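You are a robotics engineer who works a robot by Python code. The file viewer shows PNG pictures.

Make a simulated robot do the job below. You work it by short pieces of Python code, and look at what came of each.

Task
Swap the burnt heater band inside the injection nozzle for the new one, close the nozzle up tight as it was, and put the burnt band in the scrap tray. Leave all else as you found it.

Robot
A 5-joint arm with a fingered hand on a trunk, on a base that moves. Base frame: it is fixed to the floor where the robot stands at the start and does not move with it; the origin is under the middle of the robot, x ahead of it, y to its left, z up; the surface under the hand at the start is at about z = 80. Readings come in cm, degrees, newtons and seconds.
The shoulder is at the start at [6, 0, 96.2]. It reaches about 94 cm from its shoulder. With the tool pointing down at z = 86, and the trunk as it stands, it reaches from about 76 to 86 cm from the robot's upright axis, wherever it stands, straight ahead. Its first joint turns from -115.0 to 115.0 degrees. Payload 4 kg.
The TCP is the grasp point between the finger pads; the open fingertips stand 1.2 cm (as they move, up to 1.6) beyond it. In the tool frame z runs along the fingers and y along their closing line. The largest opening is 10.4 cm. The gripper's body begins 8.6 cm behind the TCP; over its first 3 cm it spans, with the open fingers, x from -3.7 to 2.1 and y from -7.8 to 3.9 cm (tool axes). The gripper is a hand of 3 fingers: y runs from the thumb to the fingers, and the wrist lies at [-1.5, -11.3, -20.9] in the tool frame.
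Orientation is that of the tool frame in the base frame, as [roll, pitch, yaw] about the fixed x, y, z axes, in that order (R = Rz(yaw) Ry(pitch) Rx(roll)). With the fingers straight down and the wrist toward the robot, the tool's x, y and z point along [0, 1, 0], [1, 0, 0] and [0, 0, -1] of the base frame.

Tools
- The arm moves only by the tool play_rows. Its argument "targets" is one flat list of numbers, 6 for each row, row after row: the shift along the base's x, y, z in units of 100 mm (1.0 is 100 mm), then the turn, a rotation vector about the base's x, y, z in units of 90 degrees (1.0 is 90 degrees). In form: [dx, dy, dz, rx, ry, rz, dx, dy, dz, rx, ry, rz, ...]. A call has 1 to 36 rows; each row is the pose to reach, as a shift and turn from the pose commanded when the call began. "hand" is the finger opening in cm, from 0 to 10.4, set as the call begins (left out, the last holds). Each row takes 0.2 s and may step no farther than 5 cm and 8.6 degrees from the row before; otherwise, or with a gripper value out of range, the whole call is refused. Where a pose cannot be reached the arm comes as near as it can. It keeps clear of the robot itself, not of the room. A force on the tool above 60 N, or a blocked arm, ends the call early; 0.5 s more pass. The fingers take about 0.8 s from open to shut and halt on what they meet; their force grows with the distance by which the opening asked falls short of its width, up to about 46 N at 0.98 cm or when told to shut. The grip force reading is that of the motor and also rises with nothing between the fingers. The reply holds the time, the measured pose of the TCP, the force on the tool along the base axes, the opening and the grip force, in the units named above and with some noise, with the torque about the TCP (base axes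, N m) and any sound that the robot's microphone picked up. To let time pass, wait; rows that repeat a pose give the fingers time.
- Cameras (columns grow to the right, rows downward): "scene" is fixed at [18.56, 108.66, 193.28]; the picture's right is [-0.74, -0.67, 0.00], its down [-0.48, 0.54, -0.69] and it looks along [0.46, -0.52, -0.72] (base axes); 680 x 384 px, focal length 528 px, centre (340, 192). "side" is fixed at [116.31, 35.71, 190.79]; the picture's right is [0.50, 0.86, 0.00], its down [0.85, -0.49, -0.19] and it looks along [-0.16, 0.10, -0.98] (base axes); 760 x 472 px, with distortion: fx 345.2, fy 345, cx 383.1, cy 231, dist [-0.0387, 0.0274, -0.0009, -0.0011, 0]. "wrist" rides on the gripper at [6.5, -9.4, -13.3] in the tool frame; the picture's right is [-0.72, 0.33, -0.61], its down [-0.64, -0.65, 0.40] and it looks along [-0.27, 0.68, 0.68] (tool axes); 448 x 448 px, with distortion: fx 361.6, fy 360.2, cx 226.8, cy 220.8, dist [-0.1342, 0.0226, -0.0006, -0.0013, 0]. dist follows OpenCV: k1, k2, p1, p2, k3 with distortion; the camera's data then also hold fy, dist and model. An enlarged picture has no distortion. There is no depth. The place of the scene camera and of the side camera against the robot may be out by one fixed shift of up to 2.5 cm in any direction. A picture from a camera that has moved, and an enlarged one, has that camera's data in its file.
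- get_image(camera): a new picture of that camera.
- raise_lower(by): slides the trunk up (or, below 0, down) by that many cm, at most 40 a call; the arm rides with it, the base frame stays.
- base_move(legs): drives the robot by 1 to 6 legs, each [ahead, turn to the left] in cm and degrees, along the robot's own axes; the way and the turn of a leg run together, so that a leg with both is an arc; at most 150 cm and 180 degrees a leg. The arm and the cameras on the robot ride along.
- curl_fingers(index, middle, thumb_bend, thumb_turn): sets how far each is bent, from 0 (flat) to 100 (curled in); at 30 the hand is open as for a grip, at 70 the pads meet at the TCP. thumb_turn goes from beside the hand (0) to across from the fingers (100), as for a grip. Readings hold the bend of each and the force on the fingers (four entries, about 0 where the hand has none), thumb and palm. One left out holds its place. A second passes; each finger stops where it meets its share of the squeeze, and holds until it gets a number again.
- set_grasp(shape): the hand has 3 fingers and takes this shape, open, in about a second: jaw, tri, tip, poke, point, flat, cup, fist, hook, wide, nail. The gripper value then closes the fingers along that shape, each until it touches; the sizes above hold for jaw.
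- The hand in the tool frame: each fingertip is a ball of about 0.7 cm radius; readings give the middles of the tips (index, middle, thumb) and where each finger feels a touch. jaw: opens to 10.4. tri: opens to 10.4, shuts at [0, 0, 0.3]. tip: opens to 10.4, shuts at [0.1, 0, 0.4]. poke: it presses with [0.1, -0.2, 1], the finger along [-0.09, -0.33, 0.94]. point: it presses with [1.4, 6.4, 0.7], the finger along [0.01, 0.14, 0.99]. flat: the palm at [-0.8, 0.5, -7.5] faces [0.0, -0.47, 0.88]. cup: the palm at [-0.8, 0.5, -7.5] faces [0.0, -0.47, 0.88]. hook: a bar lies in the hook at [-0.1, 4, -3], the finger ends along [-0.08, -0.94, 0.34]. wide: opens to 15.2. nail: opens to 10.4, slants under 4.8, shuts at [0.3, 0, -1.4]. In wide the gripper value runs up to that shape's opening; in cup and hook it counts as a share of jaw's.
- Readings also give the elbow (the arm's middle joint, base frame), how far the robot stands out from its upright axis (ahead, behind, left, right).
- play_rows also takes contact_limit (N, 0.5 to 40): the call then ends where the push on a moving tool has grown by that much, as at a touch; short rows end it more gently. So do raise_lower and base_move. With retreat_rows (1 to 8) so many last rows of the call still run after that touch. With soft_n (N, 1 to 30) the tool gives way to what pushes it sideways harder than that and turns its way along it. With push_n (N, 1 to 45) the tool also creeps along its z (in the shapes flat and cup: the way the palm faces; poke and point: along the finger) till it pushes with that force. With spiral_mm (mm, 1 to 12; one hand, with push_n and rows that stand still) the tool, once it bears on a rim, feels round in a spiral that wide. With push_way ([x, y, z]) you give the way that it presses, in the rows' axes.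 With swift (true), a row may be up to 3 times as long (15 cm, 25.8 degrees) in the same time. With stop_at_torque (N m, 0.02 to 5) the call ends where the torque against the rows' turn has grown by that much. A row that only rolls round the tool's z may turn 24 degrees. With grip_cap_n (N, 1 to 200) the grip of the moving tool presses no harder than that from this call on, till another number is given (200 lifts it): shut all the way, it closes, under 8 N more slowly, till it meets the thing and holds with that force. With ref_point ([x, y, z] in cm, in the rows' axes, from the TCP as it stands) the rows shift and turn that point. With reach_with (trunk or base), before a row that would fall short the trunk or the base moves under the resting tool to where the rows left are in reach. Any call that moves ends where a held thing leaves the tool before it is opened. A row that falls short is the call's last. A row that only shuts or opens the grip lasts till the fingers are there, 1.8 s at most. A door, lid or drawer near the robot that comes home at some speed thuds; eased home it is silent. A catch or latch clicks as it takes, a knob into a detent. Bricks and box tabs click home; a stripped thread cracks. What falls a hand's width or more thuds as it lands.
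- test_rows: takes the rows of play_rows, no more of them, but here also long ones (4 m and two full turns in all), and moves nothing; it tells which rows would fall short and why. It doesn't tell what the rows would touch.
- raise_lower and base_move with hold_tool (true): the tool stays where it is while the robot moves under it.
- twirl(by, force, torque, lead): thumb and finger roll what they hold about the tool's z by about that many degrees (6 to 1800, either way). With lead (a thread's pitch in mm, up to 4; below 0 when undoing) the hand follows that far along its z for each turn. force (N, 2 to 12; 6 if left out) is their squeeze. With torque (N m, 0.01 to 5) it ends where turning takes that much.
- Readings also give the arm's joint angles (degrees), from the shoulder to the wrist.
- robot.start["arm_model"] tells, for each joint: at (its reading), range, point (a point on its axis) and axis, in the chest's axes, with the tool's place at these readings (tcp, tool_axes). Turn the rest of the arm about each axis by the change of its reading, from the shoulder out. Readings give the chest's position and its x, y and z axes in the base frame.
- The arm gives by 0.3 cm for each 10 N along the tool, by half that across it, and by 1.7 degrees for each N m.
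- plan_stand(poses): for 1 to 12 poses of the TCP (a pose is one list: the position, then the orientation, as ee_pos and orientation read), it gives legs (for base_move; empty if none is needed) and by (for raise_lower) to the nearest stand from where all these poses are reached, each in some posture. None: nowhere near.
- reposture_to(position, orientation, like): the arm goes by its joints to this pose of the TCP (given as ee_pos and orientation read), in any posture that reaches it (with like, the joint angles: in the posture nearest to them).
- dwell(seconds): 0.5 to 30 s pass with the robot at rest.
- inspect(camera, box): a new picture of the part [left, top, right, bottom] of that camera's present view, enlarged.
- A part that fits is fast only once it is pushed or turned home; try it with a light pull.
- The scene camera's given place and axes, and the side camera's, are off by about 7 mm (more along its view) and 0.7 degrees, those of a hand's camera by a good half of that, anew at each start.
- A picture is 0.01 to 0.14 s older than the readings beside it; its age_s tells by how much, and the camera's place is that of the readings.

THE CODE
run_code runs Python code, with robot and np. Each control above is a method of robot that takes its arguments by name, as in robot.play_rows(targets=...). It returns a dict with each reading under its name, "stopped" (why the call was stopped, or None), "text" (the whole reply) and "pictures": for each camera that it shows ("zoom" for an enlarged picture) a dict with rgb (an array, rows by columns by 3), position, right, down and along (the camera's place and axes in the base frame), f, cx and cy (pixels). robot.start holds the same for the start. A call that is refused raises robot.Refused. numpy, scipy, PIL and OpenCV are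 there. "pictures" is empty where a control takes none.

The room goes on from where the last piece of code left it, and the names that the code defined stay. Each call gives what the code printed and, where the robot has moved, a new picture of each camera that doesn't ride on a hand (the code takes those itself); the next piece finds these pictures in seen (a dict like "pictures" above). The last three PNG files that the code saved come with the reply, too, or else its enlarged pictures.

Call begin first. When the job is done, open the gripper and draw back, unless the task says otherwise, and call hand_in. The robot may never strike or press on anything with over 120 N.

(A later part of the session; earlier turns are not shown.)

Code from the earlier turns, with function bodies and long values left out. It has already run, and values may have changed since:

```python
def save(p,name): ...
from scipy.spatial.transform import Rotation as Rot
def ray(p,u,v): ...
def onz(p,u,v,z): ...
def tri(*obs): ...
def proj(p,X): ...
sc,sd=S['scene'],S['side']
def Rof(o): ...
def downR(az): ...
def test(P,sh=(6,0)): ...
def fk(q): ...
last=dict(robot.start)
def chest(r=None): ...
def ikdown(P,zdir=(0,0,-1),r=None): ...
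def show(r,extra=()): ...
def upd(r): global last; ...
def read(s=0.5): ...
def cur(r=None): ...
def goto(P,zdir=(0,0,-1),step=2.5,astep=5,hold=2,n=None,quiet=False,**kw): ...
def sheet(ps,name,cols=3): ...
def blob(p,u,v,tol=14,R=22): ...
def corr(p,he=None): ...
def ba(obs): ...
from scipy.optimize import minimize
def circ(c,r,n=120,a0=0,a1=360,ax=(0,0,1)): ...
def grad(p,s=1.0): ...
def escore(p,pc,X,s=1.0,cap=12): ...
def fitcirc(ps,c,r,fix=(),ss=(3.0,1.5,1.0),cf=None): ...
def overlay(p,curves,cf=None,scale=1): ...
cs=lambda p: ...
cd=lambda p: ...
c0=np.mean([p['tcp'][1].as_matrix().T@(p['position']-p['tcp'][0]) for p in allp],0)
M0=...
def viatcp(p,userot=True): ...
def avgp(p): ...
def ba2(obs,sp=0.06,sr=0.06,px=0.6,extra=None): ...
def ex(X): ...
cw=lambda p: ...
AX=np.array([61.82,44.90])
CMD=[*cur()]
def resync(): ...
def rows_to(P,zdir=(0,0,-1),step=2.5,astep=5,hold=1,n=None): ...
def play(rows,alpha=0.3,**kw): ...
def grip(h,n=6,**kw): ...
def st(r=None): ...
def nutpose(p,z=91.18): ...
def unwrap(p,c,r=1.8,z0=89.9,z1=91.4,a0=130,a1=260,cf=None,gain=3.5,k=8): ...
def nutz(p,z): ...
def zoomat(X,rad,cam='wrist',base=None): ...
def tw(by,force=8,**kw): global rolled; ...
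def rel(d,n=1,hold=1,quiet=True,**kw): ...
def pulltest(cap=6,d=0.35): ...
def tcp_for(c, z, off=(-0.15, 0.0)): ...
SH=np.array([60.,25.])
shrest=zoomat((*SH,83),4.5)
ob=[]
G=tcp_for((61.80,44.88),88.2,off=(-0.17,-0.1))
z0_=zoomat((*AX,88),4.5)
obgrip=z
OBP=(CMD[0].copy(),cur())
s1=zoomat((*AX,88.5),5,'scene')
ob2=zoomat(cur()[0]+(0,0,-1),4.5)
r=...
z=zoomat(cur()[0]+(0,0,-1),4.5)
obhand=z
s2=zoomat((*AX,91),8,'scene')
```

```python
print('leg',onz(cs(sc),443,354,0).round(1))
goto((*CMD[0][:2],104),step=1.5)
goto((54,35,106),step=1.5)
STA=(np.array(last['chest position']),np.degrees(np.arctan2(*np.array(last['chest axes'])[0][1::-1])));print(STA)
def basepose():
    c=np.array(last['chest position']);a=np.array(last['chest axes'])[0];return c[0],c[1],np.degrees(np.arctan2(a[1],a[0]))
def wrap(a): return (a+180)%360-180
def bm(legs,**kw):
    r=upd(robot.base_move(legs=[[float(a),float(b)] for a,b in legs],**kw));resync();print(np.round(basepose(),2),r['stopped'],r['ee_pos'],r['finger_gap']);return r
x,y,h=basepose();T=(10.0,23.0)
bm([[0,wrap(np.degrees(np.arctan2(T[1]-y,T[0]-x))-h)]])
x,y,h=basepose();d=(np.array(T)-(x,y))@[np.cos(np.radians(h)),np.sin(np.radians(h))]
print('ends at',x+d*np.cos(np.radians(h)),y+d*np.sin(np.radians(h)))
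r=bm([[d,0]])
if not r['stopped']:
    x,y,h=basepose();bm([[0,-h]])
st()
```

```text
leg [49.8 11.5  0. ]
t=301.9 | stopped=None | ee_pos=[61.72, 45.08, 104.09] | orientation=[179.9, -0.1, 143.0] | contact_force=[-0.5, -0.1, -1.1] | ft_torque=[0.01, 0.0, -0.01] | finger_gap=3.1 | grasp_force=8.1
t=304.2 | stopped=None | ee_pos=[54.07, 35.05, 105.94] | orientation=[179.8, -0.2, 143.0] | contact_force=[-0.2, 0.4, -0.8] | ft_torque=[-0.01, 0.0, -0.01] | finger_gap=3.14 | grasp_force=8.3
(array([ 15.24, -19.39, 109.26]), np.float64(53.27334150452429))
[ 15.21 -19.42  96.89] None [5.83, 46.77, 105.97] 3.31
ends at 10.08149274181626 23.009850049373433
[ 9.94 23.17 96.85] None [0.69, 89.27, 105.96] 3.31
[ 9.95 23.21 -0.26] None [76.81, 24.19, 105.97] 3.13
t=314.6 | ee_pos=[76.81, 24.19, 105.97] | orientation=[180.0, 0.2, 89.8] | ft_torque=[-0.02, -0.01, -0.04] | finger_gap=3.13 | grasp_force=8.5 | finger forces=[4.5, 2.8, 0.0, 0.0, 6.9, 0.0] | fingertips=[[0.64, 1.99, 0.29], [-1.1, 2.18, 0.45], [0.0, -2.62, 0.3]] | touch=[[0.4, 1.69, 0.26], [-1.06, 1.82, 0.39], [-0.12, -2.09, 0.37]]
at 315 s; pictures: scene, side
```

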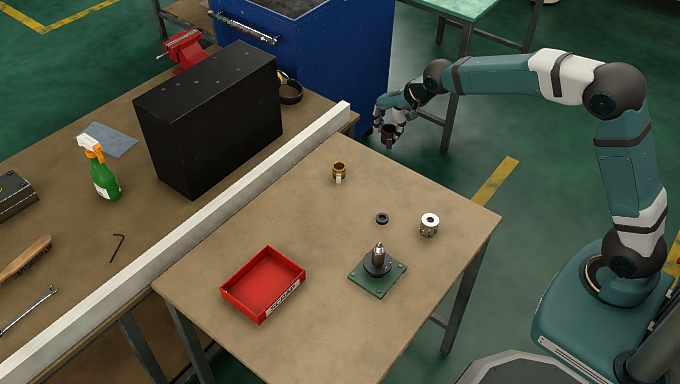

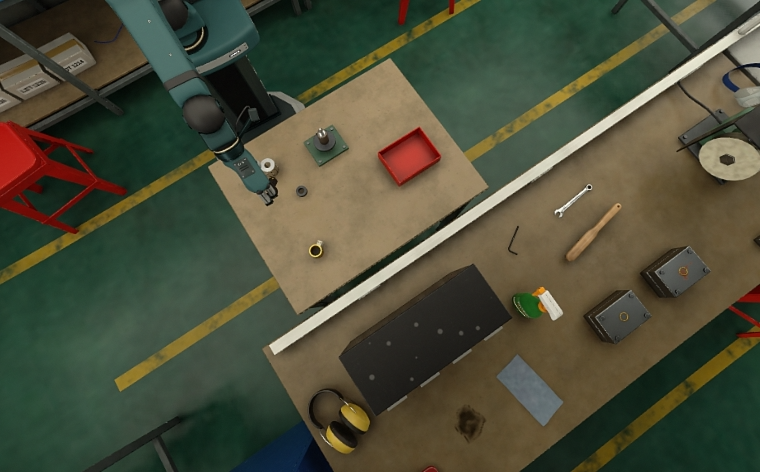

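```python
goto((74,58,102),step=2)
TR=np.array([79.7,66.6])
goto((*TR,98),step=1.5)
goto((*TR,89),step=1.2);read();st()
b=robot.get_image(camera='wrist')['pictures']['wrist'];b['tcp']=cur()
s1=zoomat((*TR,84),11,'scene');s2=zoomat((*TR,84),11,'side')
cv=[np.array([[*TR,z] for z in np.linspace(80.3,86,12)]),circ((*TR,80.3),1.9,30)]
sheet([overlay(b,cv,cf=cw),overlay(s1,cv,cf=cs),overlay(s2,cv,cf=cd)],'a.png',2)
```

```text
t=318.7 | stopped=None | ee_pos=[73.86, 58.03, 102.01] | orientation=[180.0, -0.2, 119.6] | contact_force=[0.4, -0.5, -0.8] | ft_torque=[0.01, 0.02, -0.02] | finger_gap=3.05 | grasp_force=8.0
t=320.9 | stopped=None | ee_pos=[79.75, 66.6, 97.92] | orientation=[-179.9, -0.2, 122.9] | contact_force=[-0.1, -0.1, -0.7] | ft_torque=[0.02, -0.01, 0.0] | finger_gap=3.05 | grasp_force=8.2
t=323.0 | stopped=None | ee_pos=[79.66, 66.86, 89.09] | orientation=[-180.0, -0.2, 122.9] | contact_force=[0.3, 0.3, -1.2] | ft_torque=[0.0, 0.0, -0.03] | finger_gap=3.05 | grasp_force=8.2
t=323.5 | ee_pos=[79.66, 66.86, 89.1] | orientation=[-180.0, -0.2, 122.9] | mean force=[-0.02, -0.19, -0.88] | ft_torque=[0.02, -0.01, 0.0] | finger_gap=3.05 | grasp_force=7.9 | finger forces=[4.0, 3.0, 0.0, 0.1, 6.9, 0.0] | fingertips=[[0.64, 2.01, 0.36], [-1.1, 2.18, 0.45], [0.0, -2.62, 0.3]] | touch=[[0.41, 1.64, 0.36], [-0.99, 1.71, 0.4], [0.03, -2.01, 0.31]]
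at 324 s; pictures: scene, side, a.png
```

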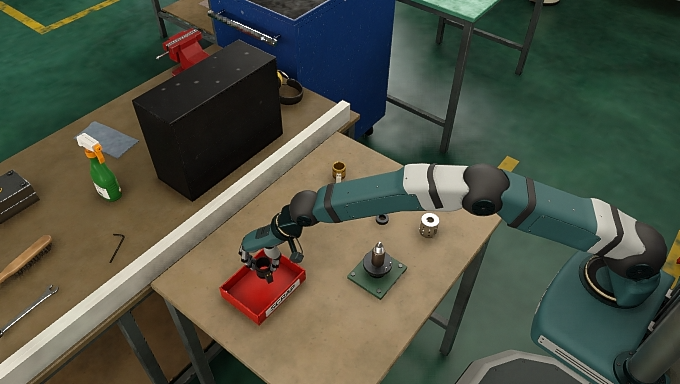

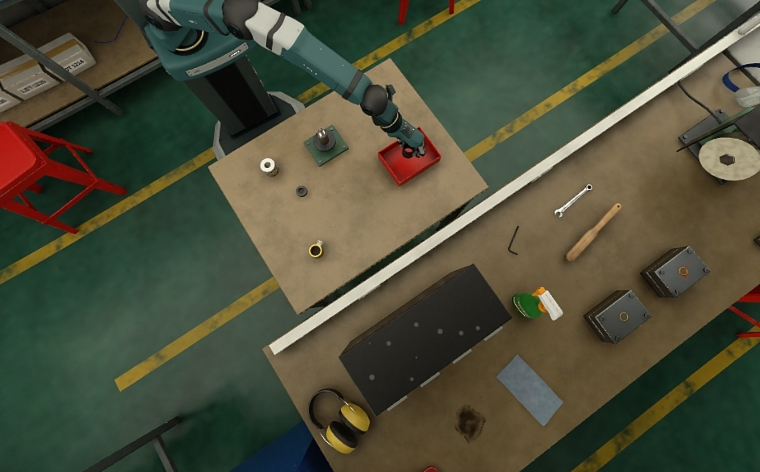

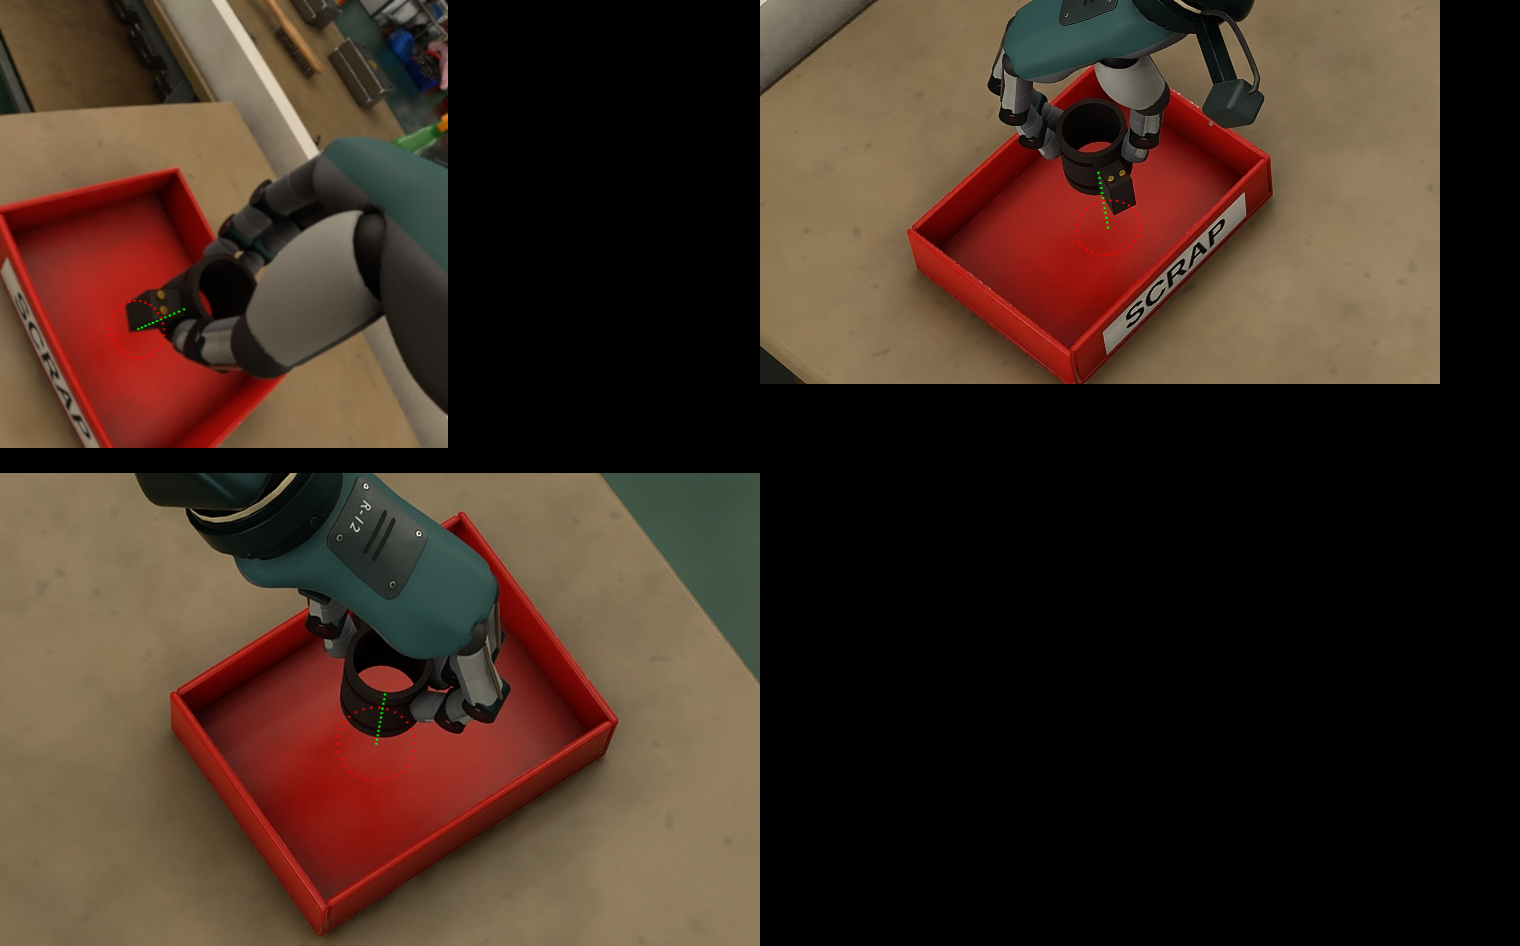

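```python
r=goto((*TR,85),step=0.5,contact_limit=3)
if not r['stopped']: r=goto((*TR,83.0),step=0.1,hold=0,contact_limit=3)
read();st()
grip(5.4,n=6);st()
goto((*TR,90),step=0.8);goto((*TR,99),step=2)
s1=zoomat((*TR,82),9,'scene')
NB=np.array([92.6,24.9]);nb=[]
for P in [(84,24,96),(86,18,92),(88,30,93),(92.6,24.9,92)]:
    goto(P,hand=9);read();nb.append(zoomat((*NB,82.3),4.5))
sheet(nb,'a.png',2);save(s1,'b.png')
```

```text
t=325.9 | stopped=None | ee_pos=[79.68, 66.65, 84.93] | orientation=[-180.0, -0.2, 122.9] | contact_force=[0.6, -0.6, -0.2] | ft_torque=[0.0, -0.03, 0.01] | finger_gap=3.05 | grasp_force=7.6
t=329.9 | stopped=stopped in row 17: the force on the tool changed by as much as was asked; the commanded pose now lies on the row's line, as far along as the tool got | ee_pos=[79.81, 66.58, 83.59] | orientation=[-180.0, -0.1, 123.1] | contact_force=[-0.1, -0.8, 0.3] | ft_torque=[0.01, 0.01, -0.01] | finger_gap=3.04 | grasp_force=7.5
t=330.4 | ee_pos=[79.8, 66.58, 83.59] | orientation=[-180.0, -0.1, 123.1] | mean force=[-0.15, -0.95, 0.87] | ft_torque=[0.02, 0.06, -0.03] | finger_gap=3.04 | grasp_force=8.2 | finger forces=[4.1, 3.1, 0.0, 0.0, 7.4, 0.0] | fingertips=[[0.64, 2.01, 0.36], [-1.1, 2.18, 0.45], [0.0, -2.62, 0.3]] | touch=[[0.39, 1.58, 0.36], [-1.02, 1.75, 0.35], [-0.01, -2.02, 0.3]]
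t=332.6 | ee_pos=[79.81, 66.59, 83.56] | orientation=[179.9, -0.1, 123.1] | mean force=[0.17, -0.28, 0.24] | ft_torque=[0.02, 0.02, 0.02] | finger_gap=5.32 | grasp_force=0.1 | finger forces=[0.1, 0.0, 0.1, 0.1, 0.0, 0.0] | fingertips=[[0.64, 3.38, 0.42], [-1.18, 3.41, 0.38], [0.06, -3.54, 0.23]]
t=334.9 | stopped=None | ee_pos=[79.67, 66.64, 89.98] | orientation=[-180.0, -0.1, 123.1] | contact_force=[1.2, -0.3, 0.4] | ft_torque=[0.05, -0.02, -0.01] | finger_gap=5.32 | grasp_force=0.0
t=336.4 | stopped=None | ee_pos=[79.61, 66.66, 99.02] | orientation=[179.9, -0.1, 123.1] | contact_force=[0.0, -0.3, -0.7] | ft_torque=[0.05, -0.02, 0.0] | finger_gap=5.32 | grasp_force=0.1
t=340.7 | stopped=None | ee_pos=[83.95, 24.04, 96.05] | orientation=[-179.9, 0.2, 89.7] | contact_force=[-0.5, 0.4, 0.1] | ft_torque=[0.02, -0.01, 0.0] | finger_gap=9.09 | grasp_force=0.0
t=342.6 | stopped=None | ee_pos=[85.96, 18.07, 92.01] | orientation=[-179.8, 0.1, 84.7] | contact_force=[-0.1, 0.0, 0.1] | ft_torque=[0.02, -0.02, 0.0] | finger_gap=9.09 | grasp_force=0.1
t=344.5 | stopped=None | ee_pos=[88.01, 29.88, 92.95] | orientation=[-179.9, 0.1, 94.3] | contact_force=[0.0, 0.3, 0.0] | ft_torque=[0.01, 0.01, 0.04] | finger_gap=9.1 | grasp_force=0.0
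t=346.3 | stopped=None | ee_pos=[92.63, 24.92, 91.85] | orientation=[179.9, 0.1, 90.5] | contact_force=[0.0, 0.2, 0.6] | ft_torque=[0.04, -0.01, -0.02] | finger_gap=9.1 | grasp_force=0.1
at 347 s; pictures: scene, side, a.png, b.png
```

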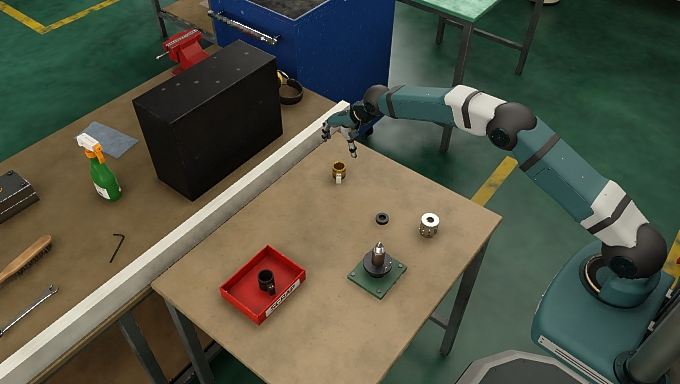

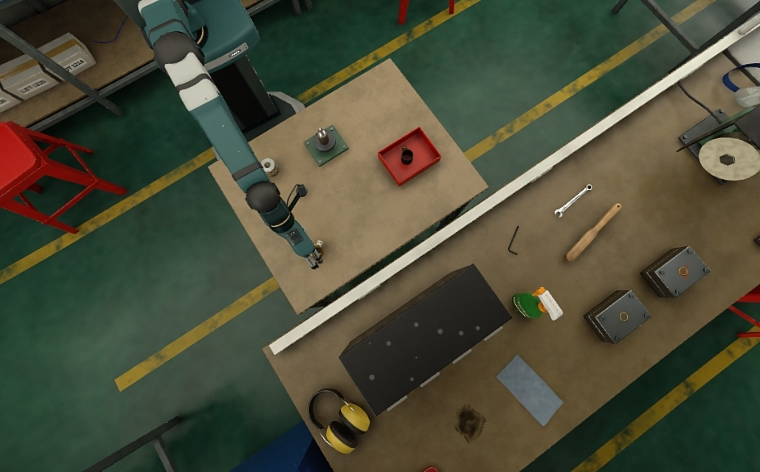

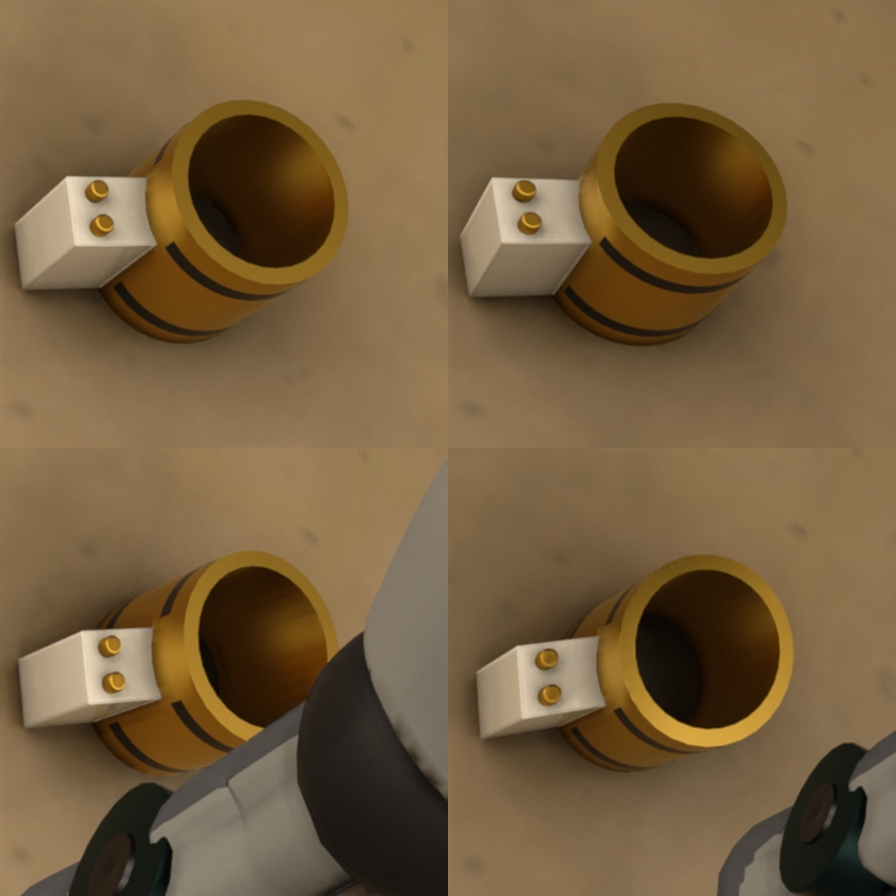

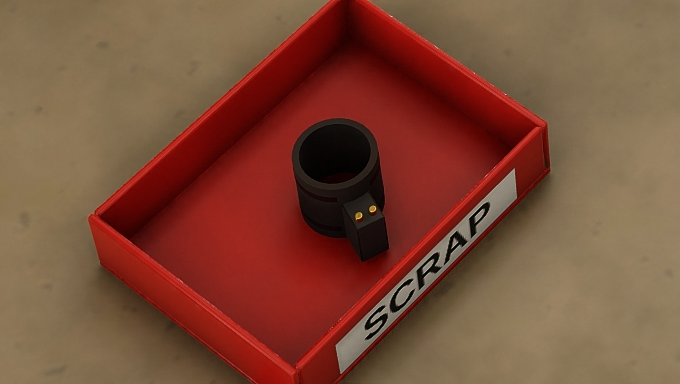

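```python
o,s=fitcirc(nb,(92.55,24.95,84.0),1.87,cf=cw);print('outer',o,s)
i_,s=fitcirc(nb,o[:3],1.55,cf=cw,ss=(1.5,1.0));print('inner',i_,s)
cor=[[(66,177),(75,247),(146,178),(155,245)],[(492,178),(500,244),(580,180),(589,243)],[(82,631),(88,705),(153,628),(160,698)],[(517,646),(521,718),(597,637),(604,708)]]
K=[tri(*[(cw(nb[i]),cor[i][j][0]-448*(i%2),cor[i][j][1]-448*(i//2)) for i in range(4)]) for j in range(4)]
for k in K: print(k)
K=np.array([k[0] for k in K]);m=K[:2].mean(0)
print('dir',np.degrees(np.arctan2(*(m-o[:3])[1::-1])),'reach',np.linalg.norm((m-o[:3])[:2]),'width',np.linalg.norm(K[0]-K[1]))
for i in range(4):
    c,_=fitcirc([nb[i]],o[:3],o[3],fix=(2,3),cf=cw);P_=[onz(cw(nb[i]),u-448*(i%2),v-448*(i//2),K[:,2].mean()) for u,v in cor[i]]
    print(c,np.degrees(np.arctan2(*((P_[0]+P_[1])/2-c[:3])[1::-1])).round(1),np.degrees(np.arctan2(*((P_[0]+P_[1])/2-(P_[2]+P_[3])/2)[1::-1])).round(1))
# guide pins on the flange
gp=[[(519,204),(533,285)],[(74,662),(88,745)],[(533,647),(540,732)]]
off=[(448,0),(0,448),(448,448)]
GP=[tri(*[(cw(ob[i]),gp[i][j][0]-off[i][0],gp[i][j][1]-off[i][1]) for i in range(3)]) for j in range(2)];print(GP)
m=(GP[0][0]+GP[1][0])/2;print('pin dir',np.degrees(np.arctan2(m[1]-AX[1],m[0]-AX[0]))%360,np.linalg.norm(GP[0][0]-GP[1][0]))
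sheet([overlay(p,[circ(o[:3],o[3],50),circ(i_[:3],i_[3],50),K],cf=cw) for p in nb],'a.png',2)
```

```text
outer [92.51  25.05  84.056  1.965] 1.354
inner [92.515 25.046 84.06   1.628] 1.902
(array([90.77, 28.13, 82.85]), [0.04, 0.02, 0.02, 0.0])
(array([89.71, 27.23, 82.8 ]), [0.07, 0.04, 0.02, 0.02])
(array([91.81, 26.9 , 82.91]), [0.05, 0.01, 0.02, 0.02])
(array([90.73, 26.  , 82.89]), [0.05, 0.03, 0.05, 0.03])
dir 130.7980636418405 reach 3.4741617694056854 width 1.3914381049834743
[92.538 24.994 84.056  1.965] 131.1 131.1
[92.505 25.067 84.056  1.965] 131.1 131.2
[92.497 25.071 84.056  1.965] 130.8 130.8
[92.512 25.049 84.056  1.965] 130.7 129.3
[(array([58.65, 45.69, 86.37]), [0.03, 0.03, 0.03]), (array([58.79, 43.64, 86.41]), [0.05, 0.06, 0.05])]
pin dir 184.33509837290873 2.0551642270144708
at 347 s; pictures: a.png
```

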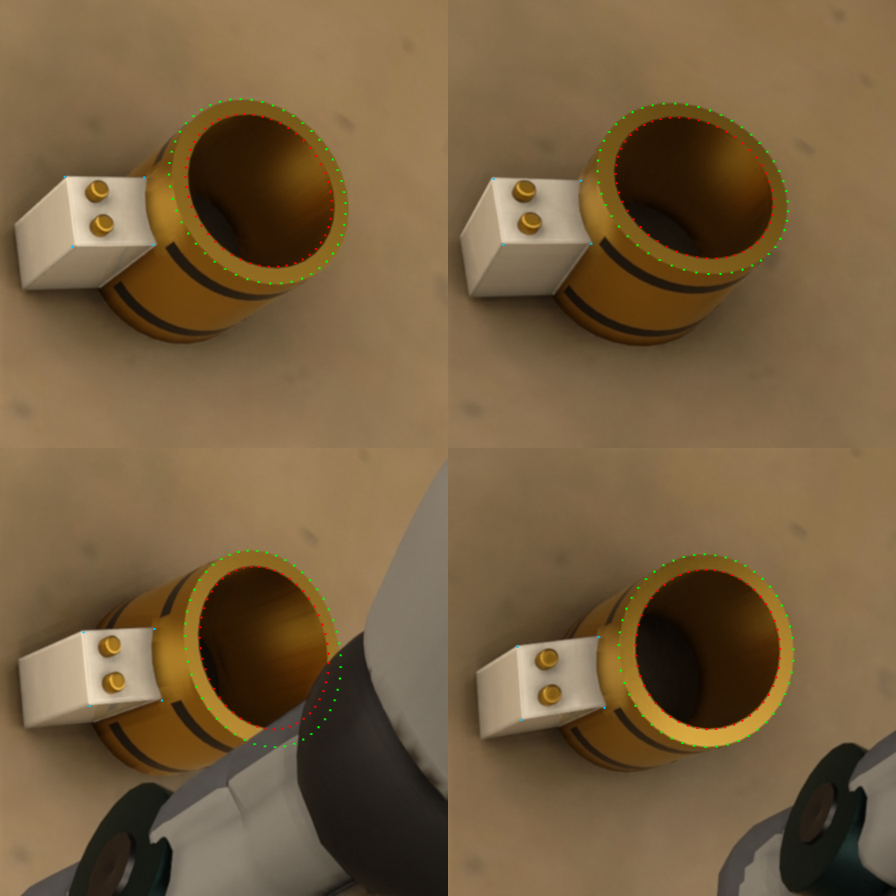

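```python
G=tcp_for((92.51,25.05),83.35,off=(-0.17,-0.12))
goto((*G[:2],87),hand=5.6,step=1.2)
r=goto(G,step=0.4,contact_limit=4)
grip(0,n=10,grip_cap_n=8);read(1);st()
nbgrip=zoomat(cur()[0]+(0,0,-1),4.5)
r=rel((0,0,2.0),n=8,hold=2,alpha=0);st()
goto((*CMD[0][:2],92),step=1)
read();st()
nbhand=zoomat(cur()[0]+(0,0,-1),4.5)
sheet([nbgrip,nbhand,obhand],'a.png',3);save(zoomat(cur()[0]+(0,0,-1),5,'scene'),'b.png')
```

```text
t=348.4 | stopped=None | ee_pos=[92.61, 25.22, 87.04] | orientation=[179.9, 0.0, 90.5] | contact_force=[0.3, -0.2, 0.2] | ft_torque=[0.01, 0.0, -0.03] | finger_gap=5.69 | grasp_force=0.0
t=351.0 | stopped=None | ee_pos=[92.57, 25.3, 83.31] | orientation=[179.9, 0.0, 90.5] | contact_force=[-0.2, -0.2, 0.6] | ft_torque=[0.03, 0.0, 0.01] | finger_gap=5.71 | grasp_force=0.0
t=355.0 | ee_pos=[92.57, 25.29, 83.31] | orientation=[179.9, 0.0, 90.5] | mean force=[-0.07, 0.2, -0.08] | ft_torque=[-0.02, -0.01, 0.03] | finger_gap=3.03 | grasp_force=6.0 | finger forces=[2.7, 3.2, 0.0, 0.1, 6.3, 0.1] | fingertips=[[0.52, 2.11, 0.42], [-1.15, 2.23, 0.44], [0.0, -2.57, 0.28]] | touch=[[0.4, 1.58, 0.37], [-0.95, 1.65, 0.39], [0.08, -2.1, 0.28]]
t=357.1 | ee_pos=[92.58, 25.26, 85.46] | orientation=[179.9, 0.0, 90.6] | mean force=[-0.28, -0.23, -0.85] | ft_torque=[-0.02, 0.0, 0.02] | finger_gap=3.1 | grasp_force=7.7 | finger forces=[4.9, 4.0, 0.0, 0.0, 8.4, 0.1] | fingertips=[[0.52, 2.11, 0.42], [-1.05, 2.22, 0.38], [0.09, -2.56, 0.31]] | touch=[[0.38, 1.57, 0.39], [-0.93, 1.73, 0.36], [-0.01, -2.19, 0.25]]
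t=359.2 | stopped=None | ee_pos=[92.66, 25.1, 92.11] | orientation=[179.9, 0.0, 90.5] | contact_force=[0.1, 0.5, -0.6] | ft_torque=[-0.03, -0.01, 0.02] | finger_gap=3.0 | grasp_force=8.2
t=359.7 | ee_pos=[92.66, 25.1, 92.1] | orientation=[179.9, 0.0, 90.5] | mean force=[0.27, -0.18, -1.07] | ft_torque=[-0.02, -0.02, 0.0] | finger_gap=2.96 | grasp_force=7.9 | finger forces=[4.3, 4.1, 0.0, 0.0, 8.1, 0.0] | fingertips=[[0.52, 2.11, 0.42], [-1.02, 2.2, 0.42], [-0.06, -2.57, 0.37]] | touch=[[0.42, 1.57, 0.4], [-1.01, 1.7, 0.44], [-0.14, -2.07, 0.23]]
at 360 s; pictures: scene, side, a.png, b.png
```

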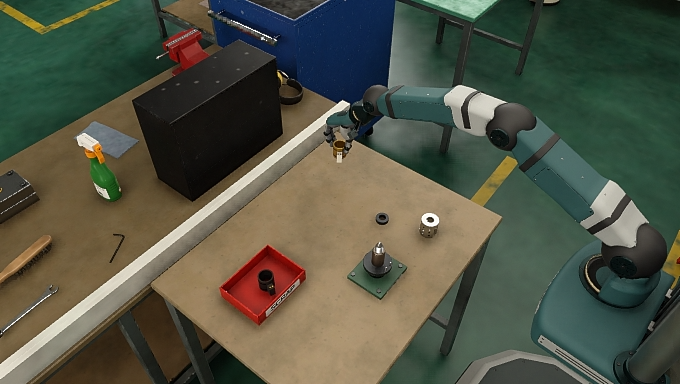

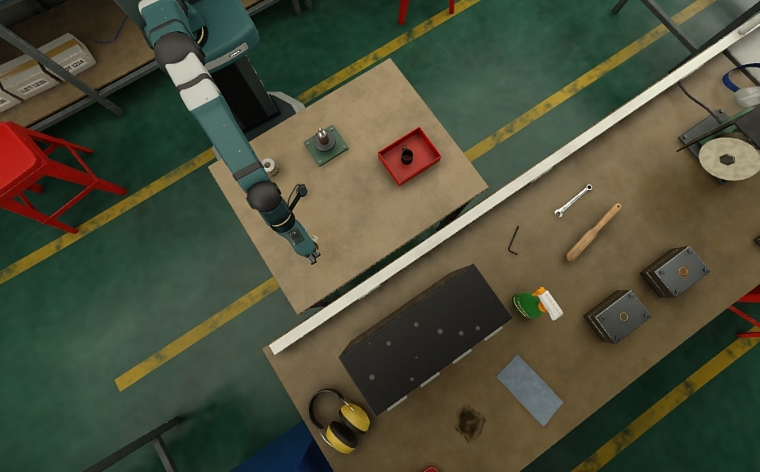

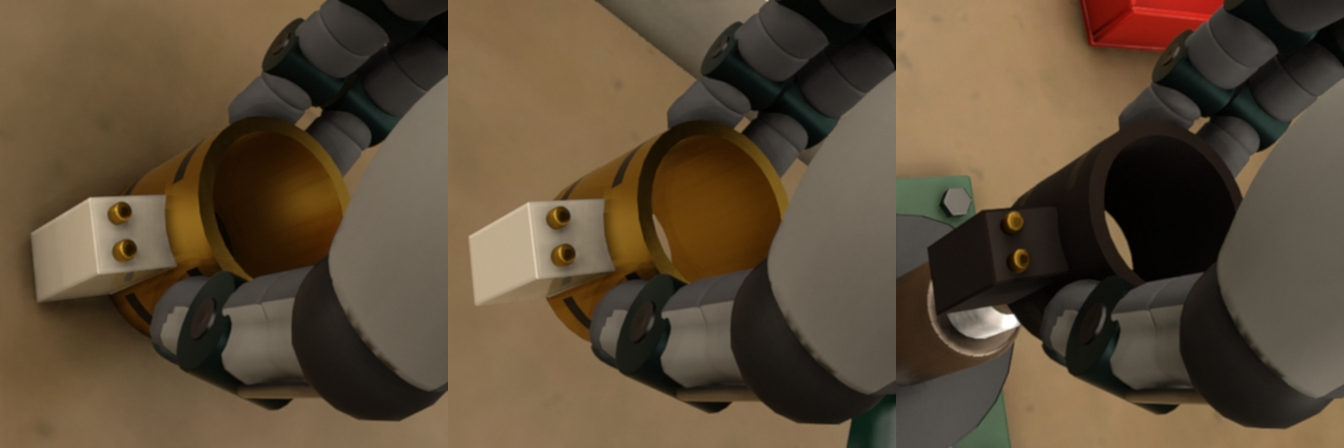

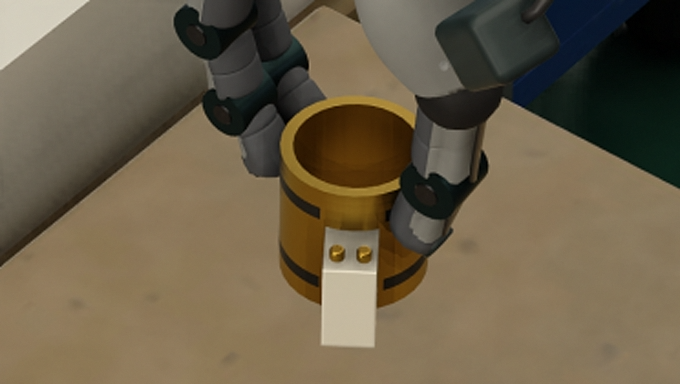

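```python
goto((88,24.8,102),step=1.5);goto((76.8,24.2,106),step=1.5)
x,y,h=basepose();T=STA[0][:2]
bm([[0,wrap(np.degrees(np.arctan2(y-T[1],x-T[0]))-h)]])
x,y,h=basepose();d=(np.array(T)-(x,y))@[np.cos(np.radians(h)),np.sin(np.radians(h))]
print('ends at',x+d*np.cos(np.radians(h)),y+d*np.sin(np.radians(h)))
r=bm([[d,0]])
if not r['stopped']:
    x,y,h=basepose();bm([[0,STA[1]-h]])
st()
q,R,e=ikdown((*AX,90));print(R.as_euler('xyz',degrees=True))
```

```text
t=361.9 | stopped=None | ee_pos=[87.99, 24.66, 101.96] | orientation=[179.8, 0.1, 90.3] | contact_force=[-0.1, 0.0, -0.4] | ft_torque=[0.01, 0.01, -0.03] | finger_gap=2.96 | grasp_force=8.0
t=364.2 | stopped=None | ee_pos=[76.75, 24.27, 106.01] | orientation=[-179.9, 0.0, 89.7] | contact_force=[0.5, 0.0, -1.0] | ft_torque=[-0.02, -0.03, 0.0] | finger_gap=3.12 | grasp_force=8.0
[ 9.94 23.19 96.73] None [1.07, 89.25, 106.02] 3.09
ends at 14.968825584663428 -19.422002458440684
[ 15.11 -19.33  96.74] None [5.96, 46.51, 106.03] 3.09
[ 15.1  -19.38  53.83] None [53.47, 35.04, 106.04] 3.17
t=373.8 | ee_pos=[53.47, 35.04, 106.04] | orientation=[-180.0, 0.0, 143.7] | ft_torque=[-0.03, 0.0, -0.02] | finger_gap=3.17 | grasp_force=7.9 | finger forces=[4.2, 3.8, 0.0, 0.0, 7.7, 0.1] | fingertips=[[0.65, 1.97, 0.21], [-1.05, 2.12, 0.37], [0.08, -2.58, 0.28]] | touch=[[0.46, 1.6, 0.22], [-1.03, 1.77, 0.33], [0.02, -1.94, 0.31]]
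[1.79997785e+02 2.96725856e-04 1.42836576e+02]
at 374 s; pictures: scene, side
```

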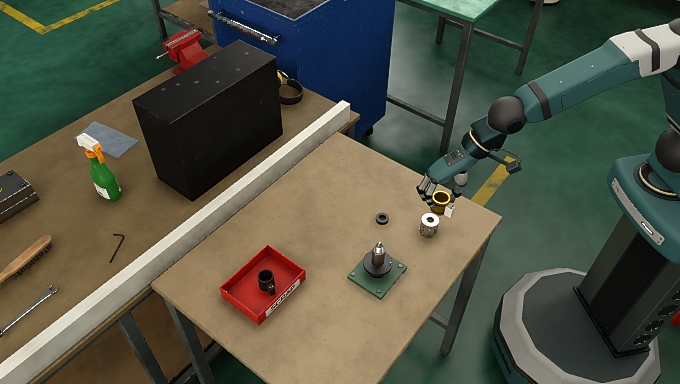

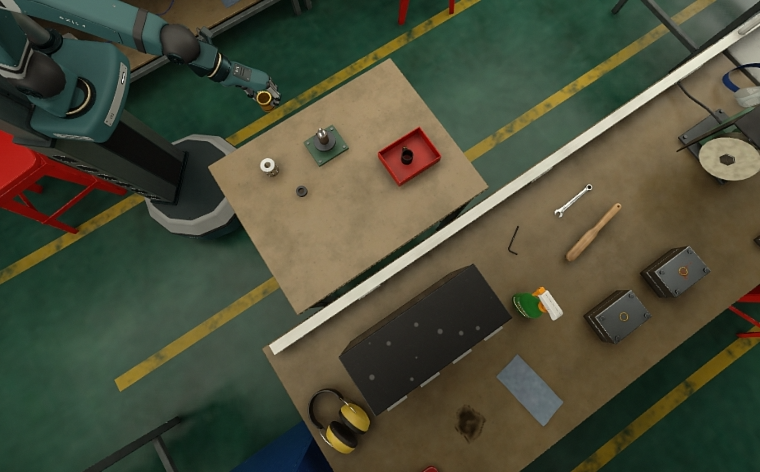

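```python
G=tcp_for(AX,97.5,off=(-0.2,-0.15))
goto((*G[:2],102),step=1.5);goto(G,step=1);read();st()
nh=zoomat(cur()[0]+(0,0,-1),4.5)
def toolcam(p):
    q=dict(p);q['position']=c0.copy();q['right'],q['down'],q['along']=M0.T.copy();q=corr(q)
    F=np.diag([-1.,1,-1])   # hand frame with z up: X=-tool x, Y=tool y, Z=-tool z
    for k in ('position','right','down','along'): q[k]=F@q[k]
    return q
def seg(a,b,n=16): return np.linspace(a,b,n)
def bandmodel(zb=0.2):
    H=4.05;t=2.85
    return [circ((0,0,H),1.96,50,-125,20),circ((0,0,H),1.63,60,-170,30),
      seg((1.85,.7,t),(3.45,.7,t)),seg((1.85,-.7,t),(3.45,-.7,t)),seg((3.47,-.7,t),(3.47,.7,t)),
      seg((3.47,.7,zb),(3.47,.7,t)),seg((3.47,-.7,zb),(3.47,-.7,t)),seg((3.47,-.7,zb),(3.47,.7,zb))]
def place(model,x,piv):
    R=Rot.from_euler('xy',x[3:5],degrees=True)*Rot.from_euler('z',x[5],degrees=True)
    return [R.apply(m-(0,0,piv))+x[:3] for m in model]
def fitmodel(p,model,x0,piv,ss=(4.0,2.0,1.0),fix=()):
    pc=toolcam(p);x=np.array(x0,float);sc_=np.array([.1,.1,.1,2,2,2.]);free=[i for i in range(6) if i not in fix]
    for s in ss:
        def f(y):
            xx=x.copy();xx[free]=y*sc_[free];ms=place(model,xx,piv)
            return -np.average([escore(p,pc,m,s) for m in ms],weights=[len(m) for m in ms])
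        for rep in range(2):
            y0=x[free]/sc_[free];o=minimize(f,y0,method='Nelder-Mead',options=dict(initial_simplex=np.vstack([y0,y0+np.eye(len(free))*0.3*s]),xatol=1e-2,fatol=1e-5,maxiter=1500));x[free]=o.x*sc_[free]
    return x.round(2),round(-o.fun,3)
# block direction in hand frame: Y is the arm azimuth, so azimuth+130.4 -> 90+130.4
x0=[0.2,-0.15,-0.35,0,0,220.4];ims=[]
for p in (nbgrip,nbhand,nh):
    x,s=fitmodel(p,bandmodel(),x0,3.0);print(x,s);ims.append(overlay(p,place(bandmodel(),x,3.0),cf=toolcam))
sheet(ims,'a.png',3);save(zoomat((*AX,92),7,'scene'),'b.png')
```

```text
t=376.2 | stopped=None | ee_pos=[61.84, 45.03, 102.0] | orientation=[-179.7, 0.1, 143.4] | contact_force=[-1.2, -0.5, -1.3] | ft_torque=[-0.02, 0.01, 0.03] | finger_gap=3.17 | grasp_force=7.9
t=377.7 | stopped=None | ee_pos=[61.65, 45.2, 97.49] | orientation=[-179.8, 0.1, 143.4] | contact_force=[-0.8, -0.3, -1.2] | ft_torque=[0.0, 0.0, -0.03] | finger_gap=3.17 | grasp_force=8.3
t=378.2 | ee_pos=[61.66, 45.21, 97.49] | orientation=[-179.8, 0.1, 143.4] | mean force=[0.29, 0.21, -0.93] | ft_torque=[-0.01, 0.0, -0.02] | finger_gap=3.17 | grasp_force=8.1 | finger forces=[4.0, 3.8, 0.0, 0.0, 7.7, 0.1] | fingertips=[[0.65, 1.97, 0.21], [-1.05, 2.12, 0.37], [0.08, -2.58, 0.28]] | touch=[[0.45, 1.62, 0.35], [-0.98, 1.78, 0.33], [-0.04, -1.97, 0.33]]
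[ 1.9000e-01 -3.5000e-01 -3.0000e-01  7.0000e-02 -4.8000e-01  2.1841e+02] 1.661
[  0.24  -0.26  -0.45   0.49   0.81 219.25] 1.819
[ 2.2000e-01 -3.3000e-01 -2.8000e-01 -1.9000e-01 -6.1000e-01  2.1703e+02] 1.848
at 378 s; pictures: scene, side, a.png, b.png
```

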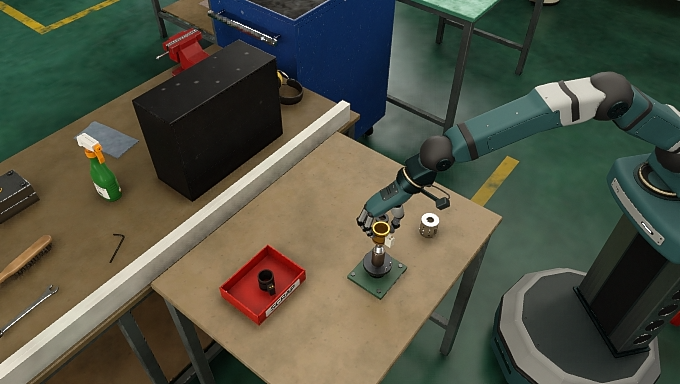

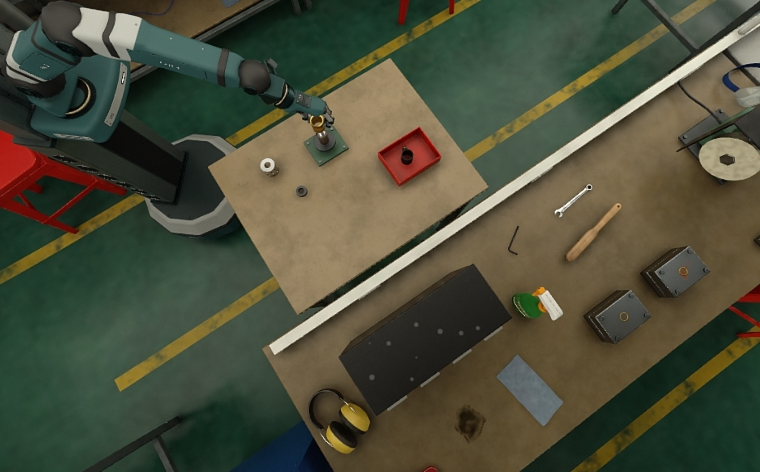

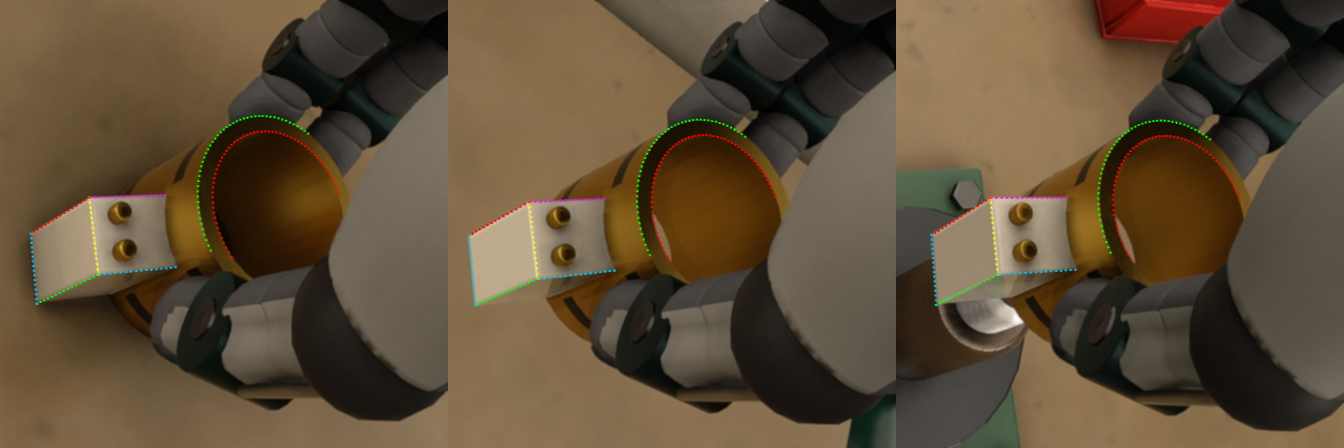

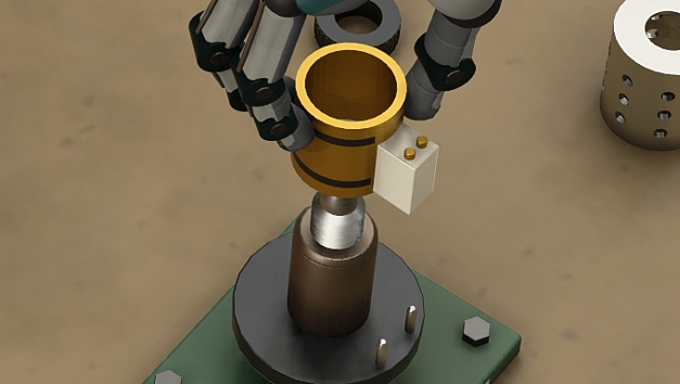

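```python
x,s=fitmodel(obgrip,bandmodel(),[0.2,-0.25,-0.3,0,0,220.4],3.0,fix=(3,4));print('old, seated',x,s)
# guide pins in the old grip picture, in the hand frame
pc=toolcam(obgrip);zp=86.39-obgrip['tcp'][0][2]
a=onz(pc,52,206,zp);b=onz(pc,67,307,zp);m=(a+b)/2
print(a,b,'dir from band centre',np.degrees(np.arctan2(m[1]-x[1],m[0]-x[0]))%360,'normal',(np.degrees(np.arctan2(*(b-a)[1::-1]))-90)%360,obgrip['tcp'][1].as_euler('xyz',degrees=True))
sheet([overlay(obgrip,place(bandmodel(),x,3.0)+[np.array([a,b])],cf=toolcam,scale=2)],'a.png')
```

```text
old, seated [ 1.1000e-01 -4.7000e-01  6.0000e-02  0.0000e+00  0.0000e+00  2.1967e+02] 0.814
[-2.78916559 -1.52765747 -1.75      ] [-1.4705955  -3.05141392 -1.75      ] dir from band centre 219.08819982895977 normal 220.8710044281898 [-1.80e+02 -1.00e-01  1.43e+02]
at 378 s; pictures: a.png
```

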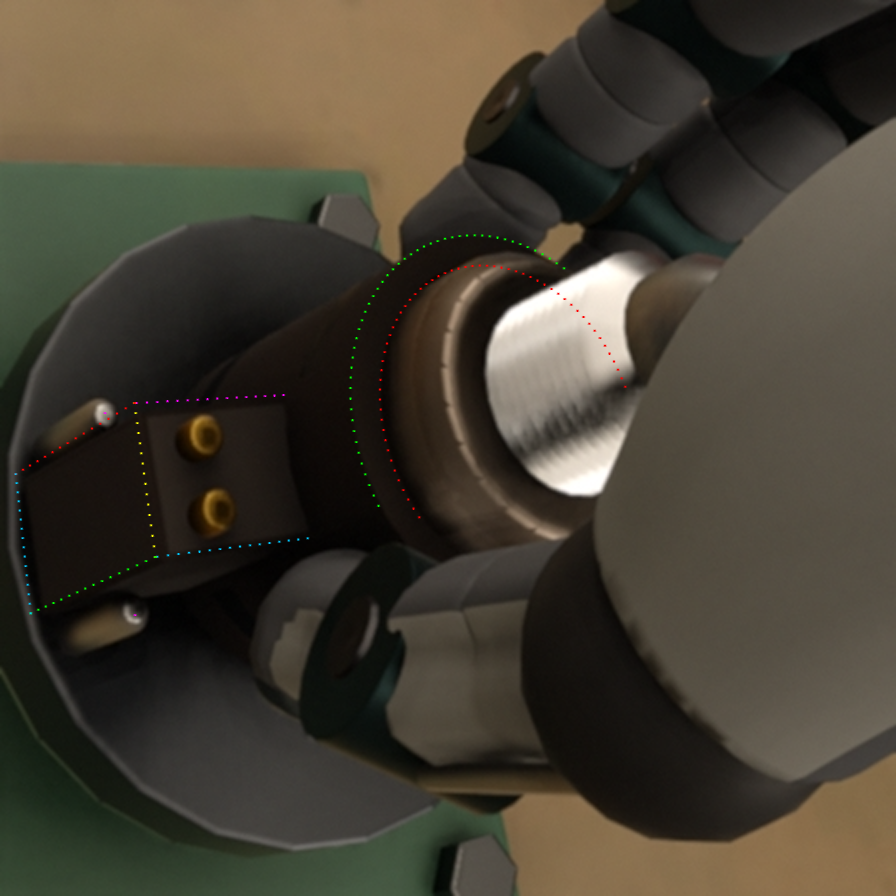

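```python
goto((*CMD[0][:2],102),step=1.2);goto((55,36,104),step=1.5)
bm([[0,-38]])
q,R,e=ikdown((*AX,90));print(R.as_euler('xyz',degrees=True),q)
G=tcp_for(AX,97.5,off=(-0.22,-0.28))
goto((*G[:2],103),step=1.8);goto(G,step=1);read();st()
nh=zoomat(cur()[0]+(0,0,-1),4.5)
x,s=fitmodel(nh,bandmodel(),[0.22,-0.3,-0.3,0,0,218],3.0);print(x,s,'block dir',x[5]+last['orientation'][2]-180)
sheet([overlay(nh,place(bandmodel(),x,3.0),cf=toolcam),zoomat((*AX,92),7,'scene')],'a.png',2)
```

```text
t=379.6 | stopped=None | ee_pos=[61.67, 45.28, 101.94] | orientation=[-179.9, -0.2, 142.9] | contact_force=[0.0, -0.1, -1.2] | ft_torque=[-0.01, -0.02, -0.01] | finger_gap=3.14 | grasp_force=7.0
t=381.9 | stopped=None | ee_pos=[54.93, 35.94, 104.12] | orientation=[180.0, -0.1, 142.8] | contact_force=[-0.1, 0.2, -0.7] | ft_torque=[-0.03, -0.01, -0.01] | finger_gap=3.14 | grasp_force=8.1
[ 15.05 -19.5   15.21] None [80.94, -1.05, 104.08] 3.14
[ 1.79998204e+02 -1.03277478e-04  1.45740002e+02] [-4.05324179e+01  5.74319127e+01  0.00000000e+00  6.06410400e+01
  0.00000000e+00  2.49125371e+01  1.68250340e-03]
t=390.2 | stopped=None | ee_pos=[61.69, 45.29, 102.91] | orientation=[-179.9, -0.1, 145.7] | contact_force=[0.4, 0.3, -1.0] | ft_torque=[-0.02, 0.0, 0.01] | finger_gap=3.14 | grasp_force=8.1
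t=391.9 | stopped=None | ee_pos=[61.84, 45.22, 97.45] | orientation=[-179.9, -0.1, 145.7] | contact_force=[-0.2, 0.4, -0.4] | ft_torque=[-0.02, 0.03, -0.03] | finger_gap=3.14 | grasp_force=7.6
t=392.4 | ee_pos=[61.84, 45.23, 97.47] | orientation=[-179.9, -0.1, 145.7] | mean force=[-0.13, 0.01, -1.11] | ft_torque=[0.01, -0.04, 0.0] | finger_gap=3.14 | grasp_force=7.3 | finger forces=[3.1, 4.1, 0.0, 0.0, 7.3, 0.1] | fingertips=[[0.65, 1.97, 0.21], [-1.22, 2.14, 0.38], [0.04, -2.56, 0.32]] | touch=[[0.56, 1.63, 0.34], [-1.06, 1.7, 0.45], [-0.11, -2.03, 0.31]]
[ 2.8000e-01 -3.1000e-01 -2.6000e-01 -5.0000e-02 -2.6400e+00  2.1767e+02] 1.726 block dir 183.37
at 392 s; pictures: scene, side, a.png
```

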